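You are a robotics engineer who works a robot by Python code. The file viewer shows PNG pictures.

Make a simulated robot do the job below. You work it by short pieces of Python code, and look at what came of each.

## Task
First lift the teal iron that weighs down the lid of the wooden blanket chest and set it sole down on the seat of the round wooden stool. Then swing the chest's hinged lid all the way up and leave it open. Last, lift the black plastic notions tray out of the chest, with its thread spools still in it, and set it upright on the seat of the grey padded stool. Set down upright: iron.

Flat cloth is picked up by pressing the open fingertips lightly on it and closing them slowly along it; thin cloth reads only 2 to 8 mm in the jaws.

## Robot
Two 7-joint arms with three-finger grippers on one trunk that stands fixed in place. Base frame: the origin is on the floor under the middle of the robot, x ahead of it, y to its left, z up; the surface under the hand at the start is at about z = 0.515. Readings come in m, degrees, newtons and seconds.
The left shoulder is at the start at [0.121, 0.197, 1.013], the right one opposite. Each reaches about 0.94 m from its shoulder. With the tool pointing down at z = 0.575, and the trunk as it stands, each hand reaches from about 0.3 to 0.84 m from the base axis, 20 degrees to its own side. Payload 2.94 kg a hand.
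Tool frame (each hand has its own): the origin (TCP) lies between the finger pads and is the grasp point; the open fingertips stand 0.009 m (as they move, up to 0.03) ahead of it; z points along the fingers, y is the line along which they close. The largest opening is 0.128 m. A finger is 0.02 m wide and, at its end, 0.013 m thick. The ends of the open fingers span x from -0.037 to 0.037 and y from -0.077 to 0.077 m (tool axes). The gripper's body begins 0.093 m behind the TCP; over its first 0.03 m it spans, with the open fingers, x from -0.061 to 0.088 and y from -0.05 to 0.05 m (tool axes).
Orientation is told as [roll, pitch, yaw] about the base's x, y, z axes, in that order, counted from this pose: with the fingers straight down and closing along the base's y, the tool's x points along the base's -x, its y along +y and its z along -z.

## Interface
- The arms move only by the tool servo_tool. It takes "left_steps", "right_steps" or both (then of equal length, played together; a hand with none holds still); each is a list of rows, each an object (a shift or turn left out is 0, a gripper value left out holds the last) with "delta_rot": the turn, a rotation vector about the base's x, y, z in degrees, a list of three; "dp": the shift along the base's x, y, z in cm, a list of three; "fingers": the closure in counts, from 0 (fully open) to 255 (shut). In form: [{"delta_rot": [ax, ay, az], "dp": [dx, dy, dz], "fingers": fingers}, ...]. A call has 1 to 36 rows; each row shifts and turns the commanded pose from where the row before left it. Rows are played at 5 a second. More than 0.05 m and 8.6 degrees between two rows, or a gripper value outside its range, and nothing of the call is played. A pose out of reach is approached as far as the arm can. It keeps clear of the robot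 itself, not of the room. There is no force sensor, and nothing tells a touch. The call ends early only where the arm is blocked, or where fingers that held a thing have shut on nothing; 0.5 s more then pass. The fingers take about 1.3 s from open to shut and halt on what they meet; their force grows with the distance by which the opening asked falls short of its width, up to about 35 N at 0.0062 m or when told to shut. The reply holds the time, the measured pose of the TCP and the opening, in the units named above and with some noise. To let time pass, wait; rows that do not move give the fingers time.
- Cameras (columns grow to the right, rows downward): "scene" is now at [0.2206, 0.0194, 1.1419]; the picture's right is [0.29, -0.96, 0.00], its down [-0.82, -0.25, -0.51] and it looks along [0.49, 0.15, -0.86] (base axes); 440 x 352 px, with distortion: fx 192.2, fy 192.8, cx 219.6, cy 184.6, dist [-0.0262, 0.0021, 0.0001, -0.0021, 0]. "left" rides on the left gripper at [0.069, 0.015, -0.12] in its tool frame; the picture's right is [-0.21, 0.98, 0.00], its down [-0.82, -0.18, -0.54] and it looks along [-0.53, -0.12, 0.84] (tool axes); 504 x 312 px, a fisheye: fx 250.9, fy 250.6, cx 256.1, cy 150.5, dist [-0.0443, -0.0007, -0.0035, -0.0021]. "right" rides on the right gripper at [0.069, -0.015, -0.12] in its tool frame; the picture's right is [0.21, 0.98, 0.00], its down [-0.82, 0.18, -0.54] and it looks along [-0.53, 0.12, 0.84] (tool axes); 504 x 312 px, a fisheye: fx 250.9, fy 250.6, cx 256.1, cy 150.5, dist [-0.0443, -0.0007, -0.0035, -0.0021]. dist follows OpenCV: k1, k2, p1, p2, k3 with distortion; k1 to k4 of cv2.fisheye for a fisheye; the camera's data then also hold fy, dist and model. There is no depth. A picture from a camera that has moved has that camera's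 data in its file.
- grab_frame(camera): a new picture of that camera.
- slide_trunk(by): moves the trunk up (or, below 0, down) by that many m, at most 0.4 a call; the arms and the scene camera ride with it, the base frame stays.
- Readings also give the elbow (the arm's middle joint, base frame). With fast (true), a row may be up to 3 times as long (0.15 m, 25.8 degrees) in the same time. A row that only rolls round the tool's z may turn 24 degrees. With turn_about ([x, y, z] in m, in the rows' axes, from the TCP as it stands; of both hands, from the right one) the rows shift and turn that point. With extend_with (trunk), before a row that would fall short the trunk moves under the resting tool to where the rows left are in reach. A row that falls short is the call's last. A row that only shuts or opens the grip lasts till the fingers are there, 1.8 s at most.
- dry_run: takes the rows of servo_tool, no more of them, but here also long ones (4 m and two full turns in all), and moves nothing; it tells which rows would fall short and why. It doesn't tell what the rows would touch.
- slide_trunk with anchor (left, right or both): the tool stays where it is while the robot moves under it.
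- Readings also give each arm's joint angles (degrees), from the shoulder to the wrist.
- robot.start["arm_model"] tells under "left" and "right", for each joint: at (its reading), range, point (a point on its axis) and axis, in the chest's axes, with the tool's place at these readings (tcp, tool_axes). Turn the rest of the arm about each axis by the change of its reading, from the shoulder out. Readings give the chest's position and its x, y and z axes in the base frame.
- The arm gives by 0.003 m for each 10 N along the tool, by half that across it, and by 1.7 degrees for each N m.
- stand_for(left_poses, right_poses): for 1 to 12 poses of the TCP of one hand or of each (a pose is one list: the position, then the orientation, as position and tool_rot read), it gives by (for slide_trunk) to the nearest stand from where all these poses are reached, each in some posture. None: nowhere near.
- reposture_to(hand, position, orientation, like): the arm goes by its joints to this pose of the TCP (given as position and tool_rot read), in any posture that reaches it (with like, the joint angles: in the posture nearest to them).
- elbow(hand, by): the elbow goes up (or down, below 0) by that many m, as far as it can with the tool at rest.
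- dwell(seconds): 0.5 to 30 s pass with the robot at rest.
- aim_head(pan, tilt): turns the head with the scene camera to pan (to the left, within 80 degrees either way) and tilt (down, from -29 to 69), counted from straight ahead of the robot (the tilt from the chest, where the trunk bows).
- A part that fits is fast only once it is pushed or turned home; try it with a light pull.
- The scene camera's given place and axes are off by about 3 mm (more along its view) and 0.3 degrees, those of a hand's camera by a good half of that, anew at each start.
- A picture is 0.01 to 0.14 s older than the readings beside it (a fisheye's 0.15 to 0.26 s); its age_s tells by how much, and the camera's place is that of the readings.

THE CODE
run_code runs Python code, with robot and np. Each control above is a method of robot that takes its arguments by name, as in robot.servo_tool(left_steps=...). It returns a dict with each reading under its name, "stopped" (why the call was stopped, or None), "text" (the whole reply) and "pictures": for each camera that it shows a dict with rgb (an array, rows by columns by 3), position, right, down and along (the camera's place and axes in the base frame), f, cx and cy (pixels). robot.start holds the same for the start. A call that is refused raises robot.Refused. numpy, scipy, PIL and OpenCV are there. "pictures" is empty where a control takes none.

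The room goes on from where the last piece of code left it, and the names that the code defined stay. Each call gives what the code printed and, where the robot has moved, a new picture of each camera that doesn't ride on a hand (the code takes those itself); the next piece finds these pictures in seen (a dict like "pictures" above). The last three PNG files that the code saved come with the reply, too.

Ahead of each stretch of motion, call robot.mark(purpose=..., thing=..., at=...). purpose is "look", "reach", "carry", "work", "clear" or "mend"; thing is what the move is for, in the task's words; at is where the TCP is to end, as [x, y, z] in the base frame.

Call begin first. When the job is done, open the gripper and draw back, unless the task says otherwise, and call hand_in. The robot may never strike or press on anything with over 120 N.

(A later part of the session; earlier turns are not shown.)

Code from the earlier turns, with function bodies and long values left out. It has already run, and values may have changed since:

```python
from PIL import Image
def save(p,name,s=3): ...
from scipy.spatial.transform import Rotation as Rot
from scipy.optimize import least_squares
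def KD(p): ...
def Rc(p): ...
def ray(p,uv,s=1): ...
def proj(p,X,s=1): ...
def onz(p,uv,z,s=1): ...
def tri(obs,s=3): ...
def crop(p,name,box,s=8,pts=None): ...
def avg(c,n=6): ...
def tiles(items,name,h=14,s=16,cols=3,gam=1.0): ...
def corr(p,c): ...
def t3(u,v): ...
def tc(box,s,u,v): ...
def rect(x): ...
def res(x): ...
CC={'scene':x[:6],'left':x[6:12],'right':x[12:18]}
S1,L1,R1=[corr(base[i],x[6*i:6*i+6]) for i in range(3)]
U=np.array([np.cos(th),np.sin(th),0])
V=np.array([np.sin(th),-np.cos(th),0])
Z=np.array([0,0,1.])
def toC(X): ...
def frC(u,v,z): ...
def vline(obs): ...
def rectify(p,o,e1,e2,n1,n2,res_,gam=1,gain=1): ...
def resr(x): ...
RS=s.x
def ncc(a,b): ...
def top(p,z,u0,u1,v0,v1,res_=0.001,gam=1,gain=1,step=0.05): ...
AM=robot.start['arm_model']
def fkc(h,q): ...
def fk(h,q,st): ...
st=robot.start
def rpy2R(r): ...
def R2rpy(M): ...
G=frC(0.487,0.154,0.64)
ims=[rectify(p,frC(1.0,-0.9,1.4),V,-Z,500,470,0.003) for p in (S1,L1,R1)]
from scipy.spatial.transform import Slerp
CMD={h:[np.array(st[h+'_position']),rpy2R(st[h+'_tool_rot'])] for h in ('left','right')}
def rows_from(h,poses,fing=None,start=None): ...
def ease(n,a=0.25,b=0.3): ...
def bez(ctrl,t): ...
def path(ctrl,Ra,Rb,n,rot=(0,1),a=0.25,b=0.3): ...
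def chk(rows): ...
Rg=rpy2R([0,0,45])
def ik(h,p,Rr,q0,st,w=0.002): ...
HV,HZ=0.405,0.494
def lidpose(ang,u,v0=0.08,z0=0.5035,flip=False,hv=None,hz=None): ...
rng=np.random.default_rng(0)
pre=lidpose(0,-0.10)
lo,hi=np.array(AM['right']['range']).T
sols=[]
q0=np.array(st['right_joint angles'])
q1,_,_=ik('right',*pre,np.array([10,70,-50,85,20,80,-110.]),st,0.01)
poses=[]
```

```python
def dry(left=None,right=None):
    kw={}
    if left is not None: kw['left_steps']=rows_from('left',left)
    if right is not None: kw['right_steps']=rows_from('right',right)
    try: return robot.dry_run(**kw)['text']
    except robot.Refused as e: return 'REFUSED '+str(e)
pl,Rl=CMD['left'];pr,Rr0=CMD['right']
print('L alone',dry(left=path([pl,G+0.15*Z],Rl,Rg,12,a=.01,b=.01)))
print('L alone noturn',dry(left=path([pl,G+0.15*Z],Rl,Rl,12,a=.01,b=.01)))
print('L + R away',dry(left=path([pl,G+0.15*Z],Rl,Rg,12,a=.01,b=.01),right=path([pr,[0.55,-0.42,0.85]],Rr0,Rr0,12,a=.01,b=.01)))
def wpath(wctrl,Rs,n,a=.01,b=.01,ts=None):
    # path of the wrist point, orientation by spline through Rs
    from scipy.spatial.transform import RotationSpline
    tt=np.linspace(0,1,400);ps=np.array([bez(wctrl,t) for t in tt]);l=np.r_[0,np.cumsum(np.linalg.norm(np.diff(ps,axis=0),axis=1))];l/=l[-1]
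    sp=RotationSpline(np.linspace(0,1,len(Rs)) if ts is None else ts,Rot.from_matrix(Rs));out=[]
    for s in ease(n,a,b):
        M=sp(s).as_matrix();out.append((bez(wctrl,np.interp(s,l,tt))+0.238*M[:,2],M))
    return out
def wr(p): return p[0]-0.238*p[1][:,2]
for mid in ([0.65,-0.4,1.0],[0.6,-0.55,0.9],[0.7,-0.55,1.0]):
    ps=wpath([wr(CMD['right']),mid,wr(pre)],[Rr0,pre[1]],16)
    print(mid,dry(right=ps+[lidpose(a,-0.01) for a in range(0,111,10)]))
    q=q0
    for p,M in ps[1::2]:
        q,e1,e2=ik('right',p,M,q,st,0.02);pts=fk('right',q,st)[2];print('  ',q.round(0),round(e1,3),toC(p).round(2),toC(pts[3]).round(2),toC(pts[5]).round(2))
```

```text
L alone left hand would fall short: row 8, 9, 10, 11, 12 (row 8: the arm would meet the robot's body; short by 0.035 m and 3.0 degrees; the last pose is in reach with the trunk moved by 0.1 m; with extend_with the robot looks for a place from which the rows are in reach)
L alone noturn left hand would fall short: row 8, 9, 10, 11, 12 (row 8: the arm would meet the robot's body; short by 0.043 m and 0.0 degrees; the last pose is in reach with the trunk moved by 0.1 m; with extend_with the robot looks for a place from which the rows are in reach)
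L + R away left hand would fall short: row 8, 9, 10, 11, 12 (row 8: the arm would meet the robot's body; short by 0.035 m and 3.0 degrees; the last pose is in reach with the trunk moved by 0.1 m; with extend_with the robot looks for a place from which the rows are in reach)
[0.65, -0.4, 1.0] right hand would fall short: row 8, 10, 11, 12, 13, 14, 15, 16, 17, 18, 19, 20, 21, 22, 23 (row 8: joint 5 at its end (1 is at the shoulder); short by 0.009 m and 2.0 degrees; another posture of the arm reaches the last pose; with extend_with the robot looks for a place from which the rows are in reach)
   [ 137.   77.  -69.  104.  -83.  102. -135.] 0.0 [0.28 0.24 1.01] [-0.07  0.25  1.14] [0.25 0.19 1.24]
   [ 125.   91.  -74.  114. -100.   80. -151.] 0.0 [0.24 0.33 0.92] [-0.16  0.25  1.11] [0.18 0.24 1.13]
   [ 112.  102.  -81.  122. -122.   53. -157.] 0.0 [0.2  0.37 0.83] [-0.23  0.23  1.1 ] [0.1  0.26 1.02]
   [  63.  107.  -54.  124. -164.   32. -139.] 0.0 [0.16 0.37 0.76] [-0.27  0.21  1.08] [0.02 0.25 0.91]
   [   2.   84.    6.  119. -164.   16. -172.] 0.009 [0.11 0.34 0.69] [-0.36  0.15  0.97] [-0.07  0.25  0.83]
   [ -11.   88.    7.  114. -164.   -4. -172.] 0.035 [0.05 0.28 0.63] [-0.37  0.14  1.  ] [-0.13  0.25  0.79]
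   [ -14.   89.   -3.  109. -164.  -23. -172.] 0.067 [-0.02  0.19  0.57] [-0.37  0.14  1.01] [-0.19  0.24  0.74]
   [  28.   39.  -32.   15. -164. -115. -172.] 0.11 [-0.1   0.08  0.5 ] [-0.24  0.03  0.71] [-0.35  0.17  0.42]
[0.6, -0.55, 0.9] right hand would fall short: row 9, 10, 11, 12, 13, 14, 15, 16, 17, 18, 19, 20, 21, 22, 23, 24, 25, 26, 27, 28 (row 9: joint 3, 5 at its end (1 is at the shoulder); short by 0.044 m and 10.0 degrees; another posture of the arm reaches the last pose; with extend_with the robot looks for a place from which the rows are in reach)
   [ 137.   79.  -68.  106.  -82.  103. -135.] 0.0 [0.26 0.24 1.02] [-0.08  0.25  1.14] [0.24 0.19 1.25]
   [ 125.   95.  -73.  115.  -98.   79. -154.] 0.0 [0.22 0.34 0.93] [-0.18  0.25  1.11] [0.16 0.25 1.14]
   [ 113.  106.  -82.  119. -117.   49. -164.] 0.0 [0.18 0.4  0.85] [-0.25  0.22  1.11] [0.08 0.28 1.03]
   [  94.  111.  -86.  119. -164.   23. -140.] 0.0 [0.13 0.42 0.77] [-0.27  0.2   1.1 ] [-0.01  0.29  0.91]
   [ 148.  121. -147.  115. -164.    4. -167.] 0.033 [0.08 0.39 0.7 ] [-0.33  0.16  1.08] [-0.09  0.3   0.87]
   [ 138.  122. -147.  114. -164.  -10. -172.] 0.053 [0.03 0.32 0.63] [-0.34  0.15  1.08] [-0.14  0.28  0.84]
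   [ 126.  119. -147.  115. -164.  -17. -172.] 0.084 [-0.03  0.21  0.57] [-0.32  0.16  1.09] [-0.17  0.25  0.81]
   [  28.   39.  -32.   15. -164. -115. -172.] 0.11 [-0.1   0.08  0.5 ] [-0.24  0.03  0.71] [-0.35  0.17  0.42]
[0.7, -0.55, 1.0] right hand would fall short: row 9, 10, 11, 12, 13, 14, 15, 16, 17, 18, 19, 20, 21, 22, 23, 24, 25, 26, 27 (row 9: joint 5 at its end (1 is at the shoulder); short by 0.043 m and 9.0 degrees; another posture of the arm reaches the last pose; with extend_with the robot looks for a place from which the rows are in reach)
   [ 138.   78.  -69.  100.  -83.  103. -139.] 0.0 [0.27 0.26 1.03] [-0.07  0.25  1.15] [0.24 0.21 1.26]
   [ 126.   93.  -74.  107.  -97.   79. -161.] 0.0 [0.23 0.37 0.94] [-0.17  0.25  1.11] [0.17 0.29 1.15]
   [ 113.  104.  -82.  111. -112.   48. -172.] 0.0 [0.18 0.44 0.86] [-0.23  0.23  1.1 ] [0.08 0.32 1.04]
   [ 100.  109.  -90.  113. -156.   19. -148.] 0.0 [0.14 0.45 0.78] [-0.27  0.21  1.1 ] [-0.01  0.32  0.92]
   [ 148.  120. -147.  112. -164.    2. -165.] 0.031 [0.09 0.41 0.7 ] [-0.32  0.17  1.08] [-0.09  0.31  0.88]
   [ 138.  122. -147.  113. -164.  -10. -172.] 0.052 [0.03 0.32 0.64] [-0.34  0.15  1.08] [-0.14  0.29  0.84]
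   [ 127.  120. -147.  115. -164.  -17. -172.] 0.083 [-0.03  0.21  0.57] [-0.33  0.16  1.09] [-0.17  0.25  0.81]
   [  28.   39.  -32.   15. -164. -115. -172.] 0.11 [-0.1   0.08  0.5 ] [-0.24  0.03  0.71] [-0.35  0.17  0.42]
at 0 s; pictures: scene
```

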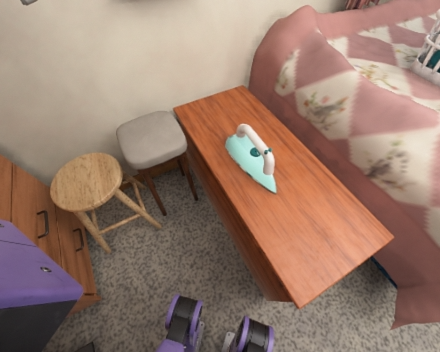

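```python
def short(t): return t.replace('; with extend_with the robot looks for a place from which the rows are in reach','').replace(' (1 is at the shoulder)','')
for name,ctrl in {'low':[pl,[0.55,0.42,0.74],G+0.10*Z],'far':[pl,[0.75,0.35,0.85],G+0.10*Z],'near':[pl,[0.45,0.2,0.75],G+0.1*Z],'direct':[pl,G+0.05*Z]}.items():
    ps=path(ctrl,Rl,Rg,12,a=.01,b=.01)+[(G,Rg)]
    print(name,short(dry(left=ps)))
    q=np.array(st['left_joint angles'])
    for i,(p,M) in enumerate(ps):
        q,e1,e2=ik('left',p,M,q,st,0.02);pts=fk('left',q,st)[2]
        if i%2==1 or i==12: print('  ',i+1,q.round(0),round(e1,3),p.round(2),pts[3].round(2))
for by in ([list(G+0.15*Z)+[0,0,45]],[list(G+0.1*Z)+[0,0,45]],[list(G+0.05*Z)+[0,0,45]]): print(robot.stand_for(left_poses=by)['text'])
```

```text
low left hand would fall short: row 8, 9, 10, 11, 12, 13 (row 8: the arm would meet the robot's body; short by 0.053 m and 4.0 degrees; another posture of the arm reaches the last pose)
   2 [  44.  104.   13.   98.  103. -105.   30.] 0.0 [0.53 0.44 0.95] [0.22 0.54 1.09]
   4 [  63.   91.   -8.  105.   92. -105.   47.] 0.0 [0.55 0.39 0.86] [0.26 0.53 1.01]
   6 [  73.   76.  -20.  105.   81. -107.   62.] 0.0 [0.59 0.31 0.8 ] [0.32 0.5  0.95]
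   8 [  83.   62.  -29.  100.   73. -108.   75.] 0.0 [0.63 0.22 0.76] [0.38 0.43 0.91]
   10 [  91.   49.  -35.   89.   65. -109.   86.] 0.0 [0.67 0.13 0.75] [0.44 0.35 0.89]
   12 [ 100.   35.  -40.   73.   60. -106.   93.] 0.0 [0.71 0.03 0.74] [0.47 0.26 0.9 ]
   13 [ 94.  33. -44.  68.  56. -96.  90.] 0.0 [0.71 0.03 0.64] [0.46 0.25 0.86]
far left hand would fall short: row 6, 7, 8, 9, 10, 11, 12, 13 (row 6: the arm would meet the robot's body; short by 0.024 m and 2.0 degrees; another posture of the arm reaches the last pose)
   2 [ 18. 128.  21.  84. 123. -90.  20.] 0.0 [0.58 0.43 0.99] [0.24 0.48 1.21]
   4 [ -1. 140.  26.  79. 132. -76.  27.] 0.0 [0.64 0.37 0.93] [0.31 0.42 1.22]
   6 [-19. 147.  42.  74. 130. -72.  42.] 0.0 [0.68 0.3  0.87] [0.36 0.39 1.19]
   8 [-52. 147.  90.  75. 102. -80.  65.] 0.01 [0.71 0.22 0.82] [0.4  0.4  1.09]
   10 [-55. 147.  90.  86.  97. -66.  83.] 0.039 [0.72 0.13 0.78] [0.4  0.4  1.08]
   12 [-58. 147.  90.  96.  92. -54. 101.] 0.077 [0.71 0.03 0.74] [0.39 0.4  1.06]
   13 [-66. 147.  87.  96.  85. -43. 102.] 0.101 [0.71 0.03 0.64] [0.39 0.41 1.03]
near left hand would fall short: row 8, 9, 10, 11, 12, 13 (row 8: the arm would meet the robot's body; short by 0.016 m and 1.0 degrees; another posture of the arm reaches the last pose)
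   2 [  44.  103.   19.  106.  106. -110.   40.] 0.0 [0.5  0.4  0.97] [0.22 0.54 1.08]
   4 [ 28. 119.  15. 116. 114. -82.  53.] 0.0 [0.5  0.33 0.9 ] [0.22 0.51 1.17]
   6 [  5. 138.  24. 117. 120. -59.  66.] 0.0 [0.52 0.25 0.84] [0.29 0.43 1.23]
   8 [-21. 147.  47. 107. 114. -58.  83.] 0.0 [0.56 0.17 0.78] [0.37 0.38 1.19]
   10 [-56. 147.  90.  99.  94. -68.  96.] 0.025 [0.63 0.09 0.75] [0.4  0.4  1.07]
   12 [-58. 147.  90.  96.  92. -54. 101.] 0.077 [0.71 0.03 0.74] [0.39 0.4  1.06]
   13 [-66. 147.  87.  96.  85. -43. 102.] 0.101 [0.71 0.03 0.64] [0.39 0.41 1.03]
direct left hand would fall short: row 7, 8, 9, 10, 11, 12, 13 (row 7: the arm would meet the robot's body; short by 0.013 m and 1.0 degrees; another posture of the arm reaches the last pose)
   2 [ 29. 122.  18.  96. 119. -93.  29.] 0.0 [0.54 0.4  0.98] [0.22 0.5  1.19]
   4 [ 11. 135.  23.  98. 127. -75.  41.] 0.0 [0.58 0.33 0.93] [0.27 0.45 1.23]
   6 [ -4. 147.  29.  96. 132. -63.  52.] 0.0 [0.61 0.25 0.87] [0.33 0.38 1.24]
   8 [-41. 147.  75.  88. 108. -75.  75.] 0.0 [0.64 0.18 0.81] [0.39 0.39 1.12]
   10 [-57. 147.  90.  93.  95. -65.  90.] 0.036 [0.68 0.11 0.75] [0.4  0.4  1.07]
   12 [-63. 147.  90.  96.  88. -49. 102.] 0.087 [0.71 0.03 0.69] [0.39 0.41 1.04]
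   13 [-66. 147.  87.  96.  85. -43. 102.] 0.101 [0.71 0.03 0.64] [0.39 0.41 1.03]
by: 0.1
by: 0.1
by: 0.0
at 0 s; pictures: scene
```

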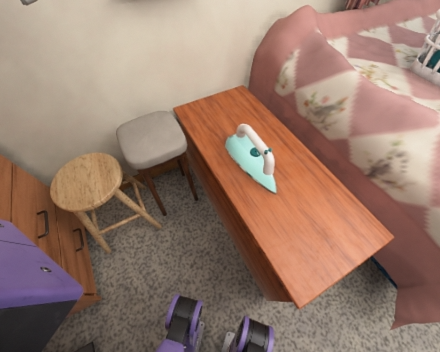

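```python
for name,ctrl in {'down':[pl,[0.5,0.47,0.6],[0.55,0.4,0.7],G+0.10*Z],'down2':[pl,[0.5,0.47,0.75],[0.55,0.45,0.75],G+0.10*Z],'out':[pl,[0.56,0.52,0.75],G+0.1*Z],'out2':[pl,[0.6,0.5,0.75],G+0.1*Z],'out3':[pl,[0.7,0.5,0.8],G+0.1*Z]}.items():
    ps=path(ctrl,Rl,Rg,12,a=.01,b=.01)+[(G,Rg)]
    print(name,short(dry(left=ps)))
    q=np.array(st['left_joint angles'])
    for i,(p,M) in enumerate(ps):
        q,e1,e2=ik('left',p,M,q,st,0.02);pts=fk('left',q,st)[2]
        if i%2==1 or i==12: print('  ',i+1,q.round(0),round(e1,3),p.round(2),pts[3].round(2))
```

```text
down left hand would fall short: row 7, 8, 9, 10, 11, 12, 13 (row 7: the arm would meet the robot's body; short by 0.042 m and 3.0 degrees; another posture of the arm reaches the last pose)
   2 [  34.   94.   28.  100.   95. -112.   28.] 0.0 [0.51 0.47 0.92] [0.2  0.55 1.03]
   4 [  32.   86.   16.  106.   85. -101.   38.] 0.0 [0.51 0.45 0.79] [0.2  0.55 0.97]
   6 [  49.   74.   -5.  106.   72. -100.   53.] 0.0 [0.55 0.38 0.71] [0.25 0.52 0.89]
   8 [  69.   60.  -18.  102.   64. -108.   69.] 0.0 [0.61 0.26 0.71] [0.34 0.44 0.85]
   10 [  84.   46.  -26.   92.   58. -113.   82.] 0.0 [0.66 0.15 0.72] [0.42 0.35 0.85]
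   12 [  97.   31.  -32.   73.   52. -111.   89.] 0.0 [0.71 0.03 0.74] [0.47 0.24 0.88]
   13 [  91.   29.  -35.   68.   48. -100.   86.] 0.0 [0.71 0.03 0.64] [0.45 0.24 0.84]
down2 left hand would fall short: row 8, 9, 10, 11, 12, 13 (row 8: the arm would meet the robot's body; short by 0.056 m and 4.0 degrees; another posture of the arm reaches the last pose)
   2 [  34.   96.   27.   99.   96. -112.   28.] 0.0 [0.51 0.47 0.93] [0.21 0.55 1.04]
   4 [  39.   89.   11.  104.   88. -101.   39.] 0.0 [0.53 0.44 0.82] [0.21 0.55 0.99]
   6 [  61.   75.  -10.  105.   77. -105.   56.] 0.0 [0.58 0.35 0.76] [0.29 0.51 0.92]
   8 [  76.   61.  -21.  100.   68. -110.   71.] 0.0 [0.62 0.25 0.75] [0.37 0.44 0.88]
   10 [  88.   47.  -29.   90.   61. -112.   83.] 0.0 [0.67 0.14 0.74] [0.43 0.35 0.87]
   12 [  98.   33.  -35.   73.   55. -109.   91.] 0.0 [0.71 0.03 0.74] [0.47 0.25 0.88]
   13 [ 92.  30. -38.  68.  51. -99.  88.] 0.0 [0.71 0.03 0.64] [0.45 0.24 0.84]
out left hand would fall short: row 7, 8, 9, 10, 11, 12, 13 (row 7: the arm would meet the robot's body; short by 0.018 m and 1.0 degrees; another posture of the arm reaches the last pose)
   2 [  44.  102.   13.   94.  100. -107.   26.] 0.0 [0.53 0.47 0.94] [0.22 0.54 1.08]
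   4 [  61.   90.   -6.   99.   89. -105.   41.] 0.0 [0.57 0.42 0.85] [0.26 0.53 1.  ]
   6 [  72.   75.  -18.  100.   79. -107.   57.] 0.0 [0.61 0.34 0.79] [0.32 0.49 0.94]
   8 [  82.   62.  -27.   96.   71. -109.   72.] 0.0 [0.64 0.24 0.76] [0.38 0.43 0.9 ]
   10 [  91.   48.  -34.   87.   64. -109.   83.] 0.0 [0.68 0.14 0.75] [0.44 0.35 0.89]
   12 [  99.   35.  -38.   73.   58. -107.   92.] 0.0 [0.71 0.03 0.74] [0.47 0.25 0.89]
   13 [ 93.  32. -42.  68.  54. -97.  89.] 0.0 [0.71 0.03 0.64] [0.45 0.25 0.85]
out2 left hand would fall short: row 7, 8, 9, 10, 11, 12, 13 (row 7: the arm would meet the robot's body; short by 0.027 m and 2.0 degrees; another posture of the arm reaches the last pose)
   2 [ 35. 113.  11.  92. 110. -96.  23.] 0.0 [0.54 0.47 0.94] [0.21 0.53 1.14]
   4 [  5. 129.  18.  92. 122. -70.  30.] 0.0 [0.58 0.42 0.86] [0.27 0.48 1.19]
   6 [-12. 143.  25.  90. 130. -57.  42.] 0.0 [0.62 0.34 0.8 ] [0.34 0.41 1.2 ]
   8 [-35. 147.  56.  84. 116. -64.  64.] 0.0 [0.66 0.24 0.76] [0.39 0.39 1.14]
   10 [-58. 147.  90.  89.  95. -67.  86.] 0.029 [0.69 0.14 0.75] [0.39 0.4  1.07]
   12 [-58. 147.  90.  96.  92. -54. 101.] 0.077 [0.71 0.03 0.74] [0.39 0.4  1.06]
   13 [-66. 147.  87.  96.  85. -43. 102.] 0.101 [0.71 0.03 0.64] [0.39 0.41 1.03]
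out3 left hand would fall short: row 6, 7, 8, 9, 10, 11, 12, 13 (row 6: the arm would meet the robot's body; short by 0.024 m and 2.0 degrees; another posture of the arm reaches the last pose)
   2 [ 19. 124.  18.  83. 120. -89.  17.] 0.0 [0.57 0.47 0.96] [0.24 0.49 1.19]
   4 [ -5. 136.  24.  79. 130. -72.  23.] 0.0 [0.63 0.42 0.88] [0.3  0.44 1.2 ]
   6 [-18. 147.  31.  76. 135. -64.  36.] 0.0 [0.67 0.34 0.82] [0.36 0.39 1.19]
   8 [-55. 147.  89.  74. 101. -79.  63.] 0.002 [0.69 0.24 0.78] [0.4  0.4  1.08]
   10 [-57. 147.  90.  86.  96. -66.  83.] 0.034 [0.71 0.14 0.76] [0.4  0.4  1.07]
   12 [-58. 147.  90.  96.  92. -54. 101.] 0.077 [0.71 0.03 0.74] [0.39 0.4  1.06]
   13 [-66. 147.  87.  96.  85. -43. 102.] 0.101 [0.71 0.03 0.64] [0.39 0.41 1.03]
at 0 s; pictures: scene
```

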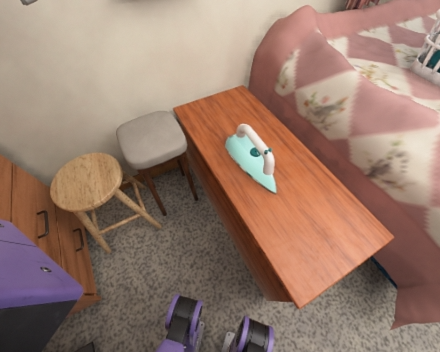

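```python
G=frC(0.483,0.155,0.641)
ql0=np.array(st['left_joint angles'])
for like in ([100,35,-40,73,60,-106,93],[110,42,-60,72,72,-95,95],[120,48,-80,72,85,-88,95]):
    ql,e1,e2=ik('left',G+0.085*Z,Rg,np.array(like,float),st,0.005);print(ql.round(1),e1,e2)
    for t in np.linspace(0,1,7)[1:]:
        p,M,pts=fk('left',ql0+(ql-ql0)*t,st);print('  ',p.round(3),toC(p).round(3),R2rpy(M).round(0),'elbow',pts[3].round(2))
```

```text
[  99.1   35.   -40.7   73.    59.2 -105.2   92.9] 1.528847806477484e-08 6.914911027917301e-06
   [0.54  0.489 0.959] [ 0.687 -0.29   0.959] [-6.  2. 16.] elbow [0.24 0.54 1.06]
   [0.583 0.46  0.872] [ 0.697 -0.239  0.872] [-8.  7. 27.] elbow [0.28 0.53 0.99]
   [0.63  0.389 0.798] [ 0.68  -0.156  0.798] [-7. 11. 35.] elbow [0.33 0.49 0.93]
   [0.672 0.285 0.747] [ 0.636 -0.053  0.747] [-4. 11. 41.] elbow [0.39 0.43 0.9 ]
   [0.7   0.161 0.724] [0.569 0.055 0.724] [-1.  8. 44.] elbow [0.44 0.35 0.88]
   [0.71  0.03  0.726] [0.483 0.155 0.726] [ 0.  0. 45.] elbow [0.47 0.26 0.89]
[107.3  41.9 -58.9  73.4  74.4 -94.6  97.5] 8.259767685955901e-08 2.806606709433989e-05
   [0.542 0.481 0.958] [ 0.683 -0.283  0.958] [-7.  3. 16.] elbow [0.24 0.54 1.06]
   [0.587 0.444 0.873] [ 0.689 -0.224  0.873] [-10.   8.  27.] elbow [0.28 0.53 1.  ]
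   [0.635 0.367 0.802] [ 0.668 -0.137  0.802] [-8. 12. 35.] elbow [0.33 0.49 0.96]
   [0.674 0.262 0.754] [ 0.622 -0.035  0.754] [-5. 13. 41.] elbow [0.39 0.43 0.93]
   [0.7   0.145 0.73 ] [0.557 0.066 0.73 ] [-1.  9. 44.] elbow [0.44 0.36 0.93]
   [0.71  0.03  0.726] [0.483 0.155 0.726] [ 0. -0. 45.] elbow [0.48 0.28 0.95]
[117.2  45.6 -77.6  73.6  87.6 -83.9  99.2] 8.539656879051933e-08 4.733416320309392e-05
   [0.546 0.472 0.955] [ 0.68  -0.274  0.955] [-8.  3. 16.] elbow [0.24 0.54 1.07]
   [0.594 0.425 0.869] [ 0.681 -0.207  0.869] [-12.   9.  26.] elbow [0.28 0.53 1.01]
   [0.641 0.339 0.801] [ 0.653 -0.113  0.801] [-11.  14.  34.] elbow [0.34 0.49 0.97]
   [0.676 0.232 0.756] [ 0.602 -0.012  0.756] [-7. 15. 39.] elbow [0.4  0.43 0.96]
   [0.697 0.123 0.732] [0.54  0.08  0.732] [-2. 10. 43.] elbow [0.45 0.36 0.97]
   [0.71  0.03  0.726] [0.483 0.155 0.726] [ 0.  0. 45.] elbow [0.49 0.28 1.  ]
at 0 s; pictures: none, as the robot has not moved
```

```python
def show(r):
    global ST
    ST=r; print(r['text'])
robot.mark(purpose='reach',thing='teal iron',at=[float(a) for a in G])
try:
    r=robot.reposture_to(hand='left',position=[float(a) for a in G+0.10*Z],orientation=[0,0,45],like=[106,41,-55,73,71,-98,97])
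    show(r);CMD['left']=[G+0.10*Z,Rg]
    L2=corr(avg('left',3),CC['left']);save(L2,'a.png',3)
except robot.Refused as e: print('refused',e)
```

```text
refused it found no way there; nothing moved
at 0 s; pictures: scene
```

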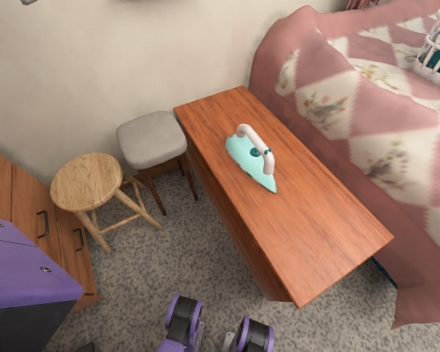

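```python
import time
t0=time.time()
for z in (0.68,0.74,0.80):
    for x_ in (0.55,0.71):
        print(z,x_,[robot.stand_for(left_poses=[[x_,y,z,0,0,45]])['by'] for y in (-0.05,0.03,0.12,0.2,0.3)],round(time.time()-t0))
print('mirror', [robot.stand_for(right_poses=[[0.71,-y,0.74,0,0,-45]])['by'] for y in (-0.05,0.03,0.12)])
```

```text
0.68 0.55 [0.0, 0.0, -0.2, -0.1, 0.0] 0
0.68 0.71 [None, 0.0, 0.0, 0.0, -0.2] 1
0.74 0.55 [0.1, 0.0, 0.0, -0.1, 0.0] 1
0.74 0.71 [None, 0.1, 0.0, -0.2, -0.2] 1
0.8 0.55 [0.1, 0.1, 0.0, 0.0, 0.0] 1
0.8 0.71 [None, 0.1, 0.1, -0.2, -0.1] 1
mirror [-0.2, -0.1, -0.1]
at 0 s; pictures: scene
```

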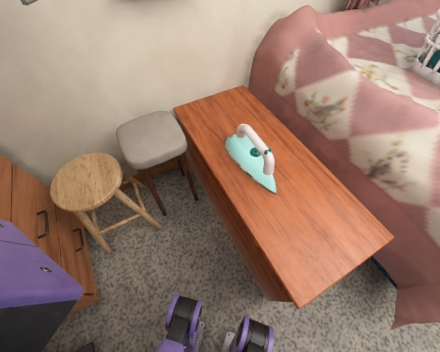

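```python
import re
def firstfail(t):
    m=re.search(r'row (\d+)',t); return int(m.group(1)) if ('short' in t and m) else None
for x_ in (0.4,0.5,0.6,0.7):
    for z in (0.6,0.74,0.9):
        ps=[(np.array([x_,0.47,z]),Rg)]+[(np.array([x_,y,z]),Rg) for y in np.arange(0.44,-0.05,-0.03)]
        t=dry(left=ps);k=firstfail(t)
        print(x_,z,None if k is None else ps[k-1][0].round(2),short(t)[t.find('(row'):] if k else t)
```

```text
0.4 0.6 [0.4  0.05 0.6 ] (row 15: the arm would meet the robot's body; short by 0.009 m and 0.0 degrees; another posture of the arm reaches the last pose)
0.4 0.74 [0.4  0.11 0.74] (row 13: the arm would meet the robot's body; short by 0.03 m and 0.0 degrees; another posture of the arm reaches the last pose)
0.4 0.9 [0.4  0.05 0.9 ] (row 15: the arm would meet the robot's body; short by 0.004 m and 0.0 degrees; the last pose is in reach with the trunk moved by 0.15 m)
0.5 0.6 [0.5  0.14 0.6 ] (row 12: the arm would meet the robot's body; short by 0.01 m and 0.0 degrees; another posture of the arm reaches the last pose)
0.5 0.74 [0.5  0.17 0.74] (row 11: the arm would meet the robot's body; short by 0.009 m and 0.0 degrees; another posture of the arm reaches the last pose)
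0.5 0.9 [0.5  0.08 0.9 ] (row 14: the arm would meet the robot's body; short by 0.005 m and 0.0 degrees; the last pose is in reach with the trunk moved by 0.15 m)
0.6 0.6 [0.6  0.35 0.6 ] (row 5: the arm would meet the robot's body; short by 0.007 m and 0.0 degrees; another posture of the arm reaches the last pose)
0.6 0.74 [0.6  0.44 0.74] (row 2: the arm would meet the robot's body; short by 0.028 m and 0.0 degrees; the last pose is in reach with the trunk moved by 0.05 m)
0.6 0.9 [0.6  0.14 0.9 ] (row 12: the arm would meet the robot's body; short by 0.02 m and 0.0 degrees; the last pose is in reach with the trunk moved by 0.15 m)
0.7 0.6 [0.7  0.47 0.6 ] (row 1: the arm would meet the robot's body; short by 0.204 m and 19.0 degrees; another posture of the arm reaches the last pose)
0.7 0.74 [0.7  0.47 0.74] (row 1: the arm would meet the robot's body; short by 0.111 m and 14.0 degrees; the last pose is in reach with the trunk moved by 0.05 m)
0.7 0.9 [0.7  0.47 0.9 ] (row 1: the arm would meet the robot's body; short by 0.03 m and 6.0 degrees; the last pose is in reach with the trunk moved by 0.2 m)
at 0 s; pictures: scene
```

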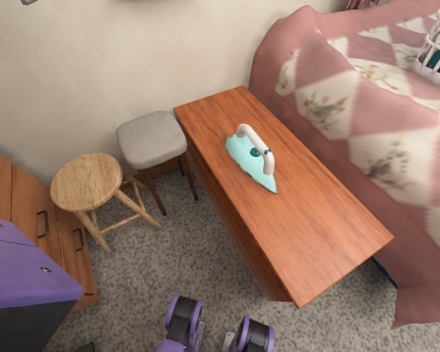

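```python
from scipy.spatial.transform import RotationSpline
def gpath(ctrl,Ra,Rb,dev,n,a=.01,b=.01,rot=(0,1),dev2=None):
    ts=np.linspace(0,1,200);ps=np.array([bez(ctrl,t) for t in ts]);l=np.r_[0,np.cumsum(np.linalg.norm(np.diff(ps,axis=0),axis=1))];l/=l[-1]
    sl=Slerp([0,1],Rot.from_matrix([Ra,Rb]));out=[]
    dev=np.array(dev,float);dev2=dev if dev2 is None else np.array(dev2,float)
    for s in ease(n,a,b):
        sr=np.clip((s-rot[0])/(rot[1]-rot[0]),0,1)
        d=Rot.from_rotvec(np.radians(4*sr*(1-sr)*((1-sr)*dev+sr*dev2)))
        out.append((bez(ctrl,np.interp(s,l,ts)),(d*sl(sr)).as_matrix()))
    return out
def cost(h,ps):
    rows=rows_from(h,ps);return sum(np.linalg.norm(r['dp']) for r in rows),sum(np.linalg.norm(r['delta_rot']) for r in rows)
PL=np.r_[RS[:2],0]+0.02*U+(0.448+G[2]-0.5135)*Z
tail=[(G,Rg),(G+0.08*Z,Rg),(np.array([0.6,0.4,0.74]),Rg),(PL+0.1*Z,Rg),(PL,Rg)]
ok=[];t0=time.time();N=0
while time.time()-t0<40:
    N+=1
    c1=pl+np.array([rng.uniform(-0.1,0.15),rng.uniform(-0.2,0.1),rng.uniform(-0.35,-0.05)])
    c2=G+np.array([rng.uniform(-0.15,0.0),rng.uniform(0.0,0.3),rng.uniform(0.08,0.2)])
    d1=rng.normal(size=3)*25;d2=rng.normal(size=3)*20
    ps=gpath([pl,c1,c2,G+0.085*Z],Rl,Rg,d1,14,dev2=d2)
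    t=dry(left=ps+tail)
    if 'short' not in t: ok.append((cost('left',ps),c1,c2,d1,d2))
print(N,len(ok))
for o in sorted(ok,key=lambda o:o[0][0]+o[0][1]*0.3)[:8]: print(o)
```

```text
69 0
at 0 s; pictures: scene
```

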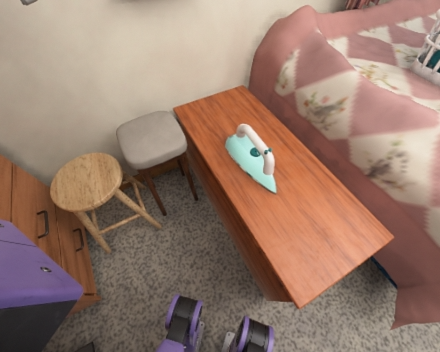

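```python
Rlid=lidpose(0,0)[1]
for (u,v,z,pit) in [(-0.10,0.09,0.66,20),(-0.08,0.09,0.62,15),(-0.08,0.10,0.72,25)]:
    M=Rot.from_rotvec(-V*np.radians(pit)).as_matrix()@Rlid
    p=frC(u,v,z)
    q1,e1,e2=ik('right',p,M,np.array([15,70,-55,100,25,85,-95.]),st,0.005);print((u,v,z,pit),M[:,2],q1.round(0),e1,e2,robot.stand_for(right_poses=[list(p)+list(R2rpy(M))])['by'])
    for t in np.linspace(0,1,9)[1:]:
        pp,MM,pts=fk('right',q0+(q1-q0)*t,st);d=(p-pr)/np.linalg.norm(p-pr);e=pp-pr
        print('  ',toC(pp).round(3),'dev',np.linalg.norm(e-d*(e@d)).round(2),'elbow',toC(pts[3]).round(2),'wrist',toC(pts[5]).round(2))
print([ (q,toC(onz(S1,q,z,3)).round(3)) for q,z in [((1172,986),0.1),((1172,986),0.2),((1190,865),0.1),((1190,865),0.2),((1319,968),0.2)]])
```

```text
(-0.1, 0.09, 0.66, 20) [ 0.6639  0.665  -0.342 ] [   3.  106.  -64.  120.   59.   69. -111.] 9.743351417469658e-07 0.0005980135064379893 0.0
   [0.264 0.107 0.993] dev 0.05 elbow [-0.01  0.25  1.11] wrist [0.31 0.21 1.2 ]
   [0.209 0.081 0.918] dev 0.06 elbow [-0.06  0.27  1.04] wrist [0.28 0.26 1.06]
   [0.16  0.057 0.878] dev 0.07 elbow [-0.12  0.27  0.99] wrist [0.21 0.29 0.92]
   [0.124 0.049 0.855] dev 0.07 elbow [-0.19  0.25  0.97] wrist [0.11 0.28 0.81]
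   [0.096 0.058 0.827] dev 0.06 elbow [-0.25  0.23  0.97] wrist [-0.01  0.25  0.73]
   [0.06  0.077 0.781] dev 0.04 elbow [-0.29  0.2   0.99] wrist [-0.12  0.2   0.7 ]
   [-0.002  0.093  0.719] dev 0.03 elbow [-0.31  0.19  1.03] wrist [-0.23  0.15  0.7 ]
   [-0.1   0.09  0.66] dev 0.0 elbow [-0.32  0.18  1.07] wrist [-0.32  0.09  0.74]
(-0.08, 0.09, 0.62, 15) [ 0.6824  0.6836 -0.2588] [   3.   95.  -57.  113.   54.   65. -108.] 8.137680665705634e-07 0.0005231217630160005 0.0
   [0.274 0.102 0.996] dev 0.05 elbow [0.   0.25 1.11] wrist [0.32 0.2  1.21]
   [0.23  0.076 0.92 ] dev 0.07 elbow [-0.04  0.27  1.03] wrist [0.29 0.26 1.06]
   [0.189 0.054 0.875] dev 0.07 elbow [-0.1   0.27  0.97] wrist [0.23 0.28 0.92]
   [0.158 0.048 0.844] dev 0.07 elbow [-0.17  0.25  0.94] wrist [0.14 0.28 0.8 ]
   [0.129 0.059 0.808] dev 0.06 elbow [-0.23  0.23  0.93] wrist [0.03 0.25 0.72]
   [0.09  0.08  0.754] dev 0.05 elbow [-0.29  0.2   0.94] wrist [-0.09  0.21  0.67]
   [0.023 0.095 0.686] dev 0.04 elbow [-0.33  0.18  0.97] wrist [-0.21  0.15  0.66]
   [-0.08  0.09  0.62] dev 0.0 elbow [-0.35  0.16  1.01] wrist [-0.31  0.09  0.68]
(-0.08, 0.1, 0.72, 25) [ 0.6403  0.6414 -0.4226] [   8.  121.  -71.  132.   64.   69. -112.] 1.1821915710734097e-06 0.0006980418482353057 0.0
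   [0.253 0.11  0.996] dev 0.04 elbow [-0.02  0.26  1.11] wrist [0.3  0.21 1.21]
   [0.188 0.084 0.926] dev 0.05 elbow [-0.08  0.27  1.05] wrist [0.26 0.26 1.06]
   [0.133 0.057 0.895] dev 0.06 elbow [-0.15  0.26  1.02] wrist [0.18 0.29 0.94]
   [0.097 0.046 0.884] dev 0.06 elbow [-0.21  0.25  1.01] wrist [0.08 0.28 0.84]
   [0.076 0.054 0.869] dev 0.05 elbow [-0.26  0.22  1.03] wrist [-0.03  0.25  0.78]
   [0.051 0.075 0.833] dev 0.03 elbow [-0.29  0.2   1.06] wrist [-0.14  0.2   0.76]
   [0.004 0.096 0.778] dev 0.02 elbow [-0.29  0.19  1.11] wrist [-0.23  0.15  0.78]
   [-0.08  0.1   0.72] dev 0.0 elbow [-0.26  0.19  1.14] wrist [-0.3   0.1   0.82]
[((1172, 986), array([-0.35 ,  0.429,  0.1  ])), ((1172, 986), array([-0.303,  0.37 ,  0.2  ])), ((1190, 865), array([-0.257,  0.593,  0.1  ])), ((1190, 865), array([-0.22 ,  0.518,  0.2  ])), ((1319, 968), array([-0.395,  0.569,  0.2  ]))]
at 0 s; pictures: scene
```

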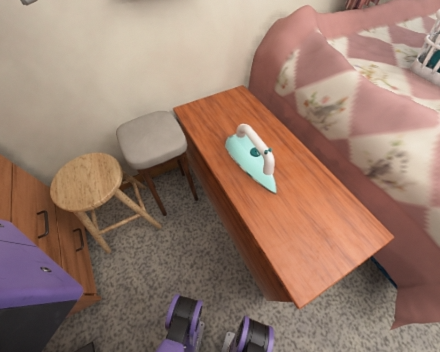

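```python
print(onz(L1,(70,172),0,3),toC(onz(L1,(70,172),0,3)))
pts=[frC(u,v,z) for u in (-0.45,-0.3) for v in (0.1,0.45) for z in (0.0,0.25,0.5,0.75,1.0)]
for X in pts: print(toC(X).round(2),proj(L1,X).round(0),proj(S1,X).round(0))
crop(L1,'a.png',(0,0,120,140),8,pts)
```

```text
[ 0.0631 -1.0983  0.    ] [-0.7726  0.4939  0.    ]
[-0.45  0.1   0.  ] [[59. 15.]] [[341. 396.]]
[-0.45  0.1   0.25] [[32. 23.]] [[384. 430.]]
[-0.45  0.1   0.5 ] [[ 2. 36.]] [[476. 504.]]
[-0.45  0.1   0.75] [[-26.  57.]] [[1518. 1487.]]
[-0.45  0.1   1.  ] [[-38.  87.]] [[-16103. -12026.]]
[-0.45  0.45  0.  ] [[47. 66.]] [[394. 345.]]
[-0.45  0.45  0.25] [[22. 80.]] [[448. 359.]]
[-0.45  0.45  0.5 ] [[-4. 98.]] [[549. 386.]]
[-0.45  0.45  0.75] [[-29. 122.]] [[998. 541.]]
[-0.45  0.45  1.  ] [[-45. 151.]] [[9.3744e+08 2.8096e+08]]
[-0.3  0.1  0. ] [[73. 22.]] [[318. 357.]]
[-0.3   0.1   0.25] [[46. 30.]] [[350. 376.]]
[-0.3  0.1  0.5] [[13. 44.]] [[412. 413.]]
[-0.3   0.1   0.75] [[-21.  65.]] [[601. 531.]]
[-0.3  0.1  1. ] [[-42.  99.]] [[-9.4941e+08 -5.8564e+08]]
[-0.3   0.45  0.  ] [[60. 74.]] [[370. 313.]]
[-0.3   0.45  0.25] [[35. 89.]] [[412. 317.]]
[-0.3   0.45  0.5 ] [[  7. 109.]] [[487. 323.]]
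[-0.3   0.45  0.75] [[-21. 136.]] [[670. 342.]]
[-0.3   0.45  1.  ] [[-41. 168.]] [[33838.  6186.]]
at 0 s; pictures: a.png
```

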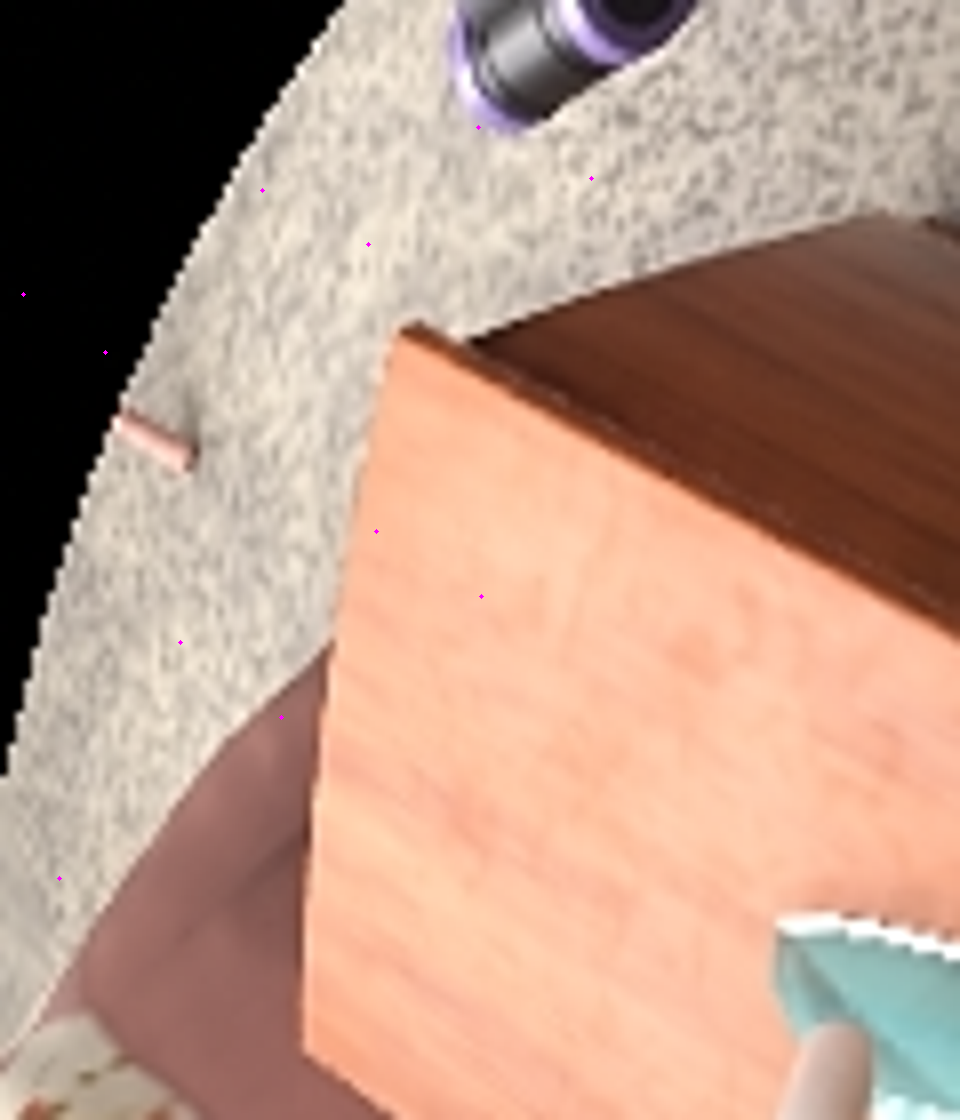

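```python
robot.mark(purpose='look',thing='room beside the wooden blanket chest',at=[float(a) for a in pr])
r=robot.aim_head(pan=-52,tilt=55);show(r)
S2=corr(avg('scene',4),CC['scene']);save(S2,'a.png',3);print(S2['position'])
```

```text
t: 2.6
left_position: [0.5067, 0.4735, 1.044]
left_tool_rot: [0.0, 0.0, 0.0]
left_width: 0.1282
left_joint angles: [47.2, 110.7, 17.6, 88.4, 108.0, -114.9, 16.6]
left_elbow: [0.2063, 0.5313, 1.1327]
right_position: [0.5591, -0.0687, 1.1112]
right_tool_rot: [0.0, 0.0, 0.0]
right_width: 0.1284
right_joint angles: [148.0, 61.8, -65.4, 90.9, -64.4, 115.2, -109.9]
right_elbow: [0.4306, -0.3414, 1.1913]
trunk travel left (down, up): [-0.23, 0.317]
chest position: [0.0882, -0.0, 1.0299]
chest axes: [[0.7873, 0.0, -0.6166], [0.0, 1.0, 0.0], [0.6166, 0.0, 0.7873]]
head pan, tilt: [-52.1, 54.9]
[ 0.2003 -0.0593  1.1406]
at 3 s; pictures: scene, a.png
```

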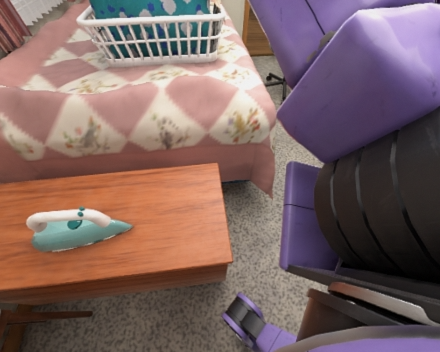

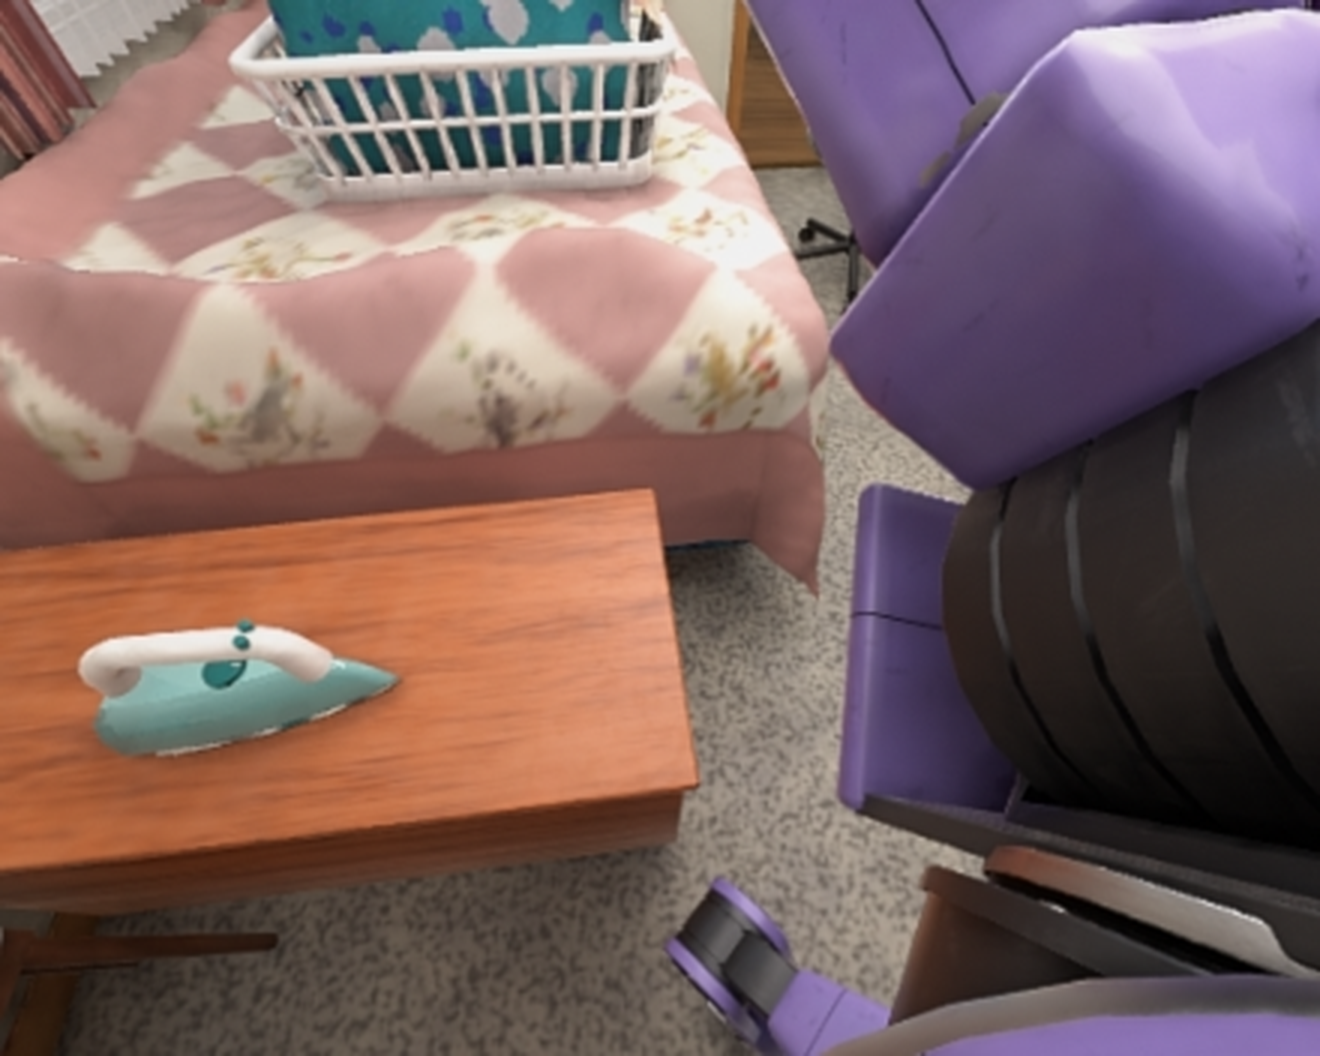

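```python
print(toC(onz(L1,(70,172),0,3)),toC(onz(L1,(45,157),0,3)))
Mw=Rot.from_rotvec(-V*np.radians(18)).as_matrix()@Rlid;pw=frC(-0.09,0.09,0.645)
q1,e1,e2=ik('right',pw,Mw,np.array([5,85,-45,115,40,60,-100.]),st,0.005);print(q1,toC(fk('right',q1,st)[2][3]))
robot.mark(purpose='reach',thing="chest's hinged lid",at=[float(a) for a in pw])
try:
    r=robot.reposture_to(hand='right',position=[float(a) for a in pw],orientation=[float(a) for a in R2rpy(Mw)],like=[float(a) for a in q1])
    show(r);CMD['right']=[pw,Mw]
    R2=corr(avg('right',3),CC['right']);save(R2,'a.png',3)
except robot.Refused as e: print('refused',e)
```

```text
[-0.7726  0.4939  0.    ] [-0.9247  0.5     0.    ]
[  -7.4062  100.8869  -49.712   117.1653   56.2771   65.5106 -108.9754] [-0.3397  0.1672  1.0462]
refused it found no way there; nothing moved
at 3 s; pictures: scene
```

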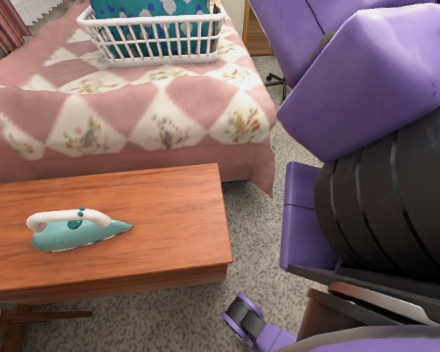

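```python
qe,_,_=ik('right',pw,Mw,np.array([30,100,-85,117,60,85,-108.]),st,0.005);print(qe)
lidtail=[lidpose(0,-0.07),lidpose(0,-0.018)]+[lidpose(a,0.0) for a in range(10,111,10)]
for dip in (30,45,60):
  for qq in (q1,qe):
    ps=[]
    for t in np.linspace(0,1,17)[1:]:
        q=q0+(qq-q0)*t;q[5]-=dip*np.sin(np.pi*t**0.8)
        p,M,pts=fk('right',q,st);ps.append((p,M))
    print(dip,np.round(cost('right',ps)),short(dry(right=ps+lidtail)))
```

```text
[  27.2586  102.916   -88.7477  117.9172   58.6738   70.264  -112.317 ]
30 [ 72. 230.] right hand would fall short: row 3, 6, 7, 8, 9, 10, 11, 12, 13, 14, 15, 16, 17, 18, 19, 20, 21, 22, 23, 24, 25, 26, 27, 28, 29 (row 3: the arm would meet the robot's body; short by 0.018 m and 7.0 degrees; another posture of the arm reaches the last pose)
30 [ 72. 229.] right hand would fall short: row 3, 6, 7, 8, 9, 10, 11, 12, 13, 14, 15, 16, 17, 18, 19, 20, 21, 22, 23, 24, 25, 26, 27, 28, 29 (row 3: the arm would meet the robot's body; short by 0.008 m and 3.0 degrees; another posture of the arm reaches the last pose)
45 [ 81. 233.] right hand would fall short: row 3, 6, 7, 8, 9, 10, 11, 12, 13, 14, 15, 16, 17, 18, 19, 20, 21, 22, 23, 24, 25, 26, 27, 28, 29 (row 3: the arm would meet the robot's body; short by 0.005 m and 2.0 degrees; another posture of the arm reaches the last pose)
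45 [ 80. 232.] right hand would fall short: row 3, 5, 7, 8, 9, 10, 11, 12, 13, 14, 15, 16, 17, 18, 19, 20, 21, 22, 23, 24, 25, 26, 27, 28, 29 (row 3: the arm would meet the robot's body; short by 0.027 m and 11.0 degrees; another posture of the arm reaches the last pose)
60 [ 92. 241.] right hand would fall short: row 3, 5, 7, 8, 9, 10, 11, 12, 13, 14, 15, 16, 17, 18, 19, 20, 21, 22, 23, 24, 25, 26, 27, 28, 29 (row 3: the arm would meet the robot's body; short by 0.03 m and 15.0 degrees; another posture of the arm reaches the last pose)
60 [ 91. 240.] right hand would fall short: row 3, 6, 8, 9, 10, 11, 12, 13, 14, 15, 16, 17, 18, 19, 20, 21, 22, 23, 24, 25, 26, 27, 28, 29 (row 3: the arm would meet the robot's body; short by 0.013 m and 6.0 degrees; another posture of the arm reaches the last pose)
at 3 s; pictures: scene
```

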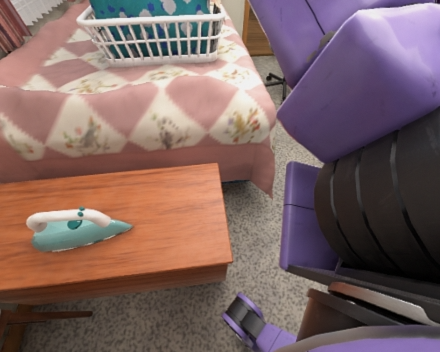

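```python
def jpath(h,qa,qb,n=10,s=None):
    return [fk(h,qa+(qb-qa)*t,s or st)[:2] for t in np.linspace(0,1,n+1)[1:]]
for name,dq in {'j6-60':[0,0,0,0,0,-60,0],'j1-60':[-60,0,0,0,0,0,0],'j1-60,j6-30':[-60,0,0,0,0,-30,0],'j2+30':[0,30,0,0,0,0,0],'j3+40':[0,0,40,0,0,0,0],'j3-40':[0,0,-40,0,0,0,0],'j4+30':[0,0,0,30,0,0,0],'j5+60':[0,0,0,0,60,0,0],'j5+60,j6-40':[0,0,0,0,60,-40,0],'j7+90':[0,0,0,0,0,0,90],'j7-50':[0,0,0,0,0,0,-50]}.items():
    print(name,short(dry(right=jpath('right',q0,q0+np.array(dq)))))
for name,d in {'down':[0,0,-0.45],'downright':[0,-0.3,-0.35],'downback':[-0.15,-0.3,-0.4]}.items():
    print(name,short(dry(right=path([pr,pr+d],Rr0,Rr0,10,a=.01,b=.01))))
```

```text
j6-60 every row is in reach
j1-60 right hand would fall short: row 8, 10 (row 8: the arm would meet the robot's body; short by 0.022 m and 3.0 degrees; the last pose is in reach with the trunk moved by -0.05 m)
j1-60,j6-30 right hand would fall short: row 7, 9, 10 (row 7: the arm would meet the robot's body; short by 0.012 m and 1.0 degrees; another posture of the arm reaches the last pose)
j2+30 every row is in reach
j3+40 every row is in reach
j3-40 every row is in reach
j4+30 every row is in reach
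j5+60 every row is in reach
j5+60,j6-40 every row is in reach
j7+90 every row is in reach
j7-50 every row is in reach
down every row is in reach
downright every row is in reach
downback every row is in reach
at 3 s; pictures: scene
```

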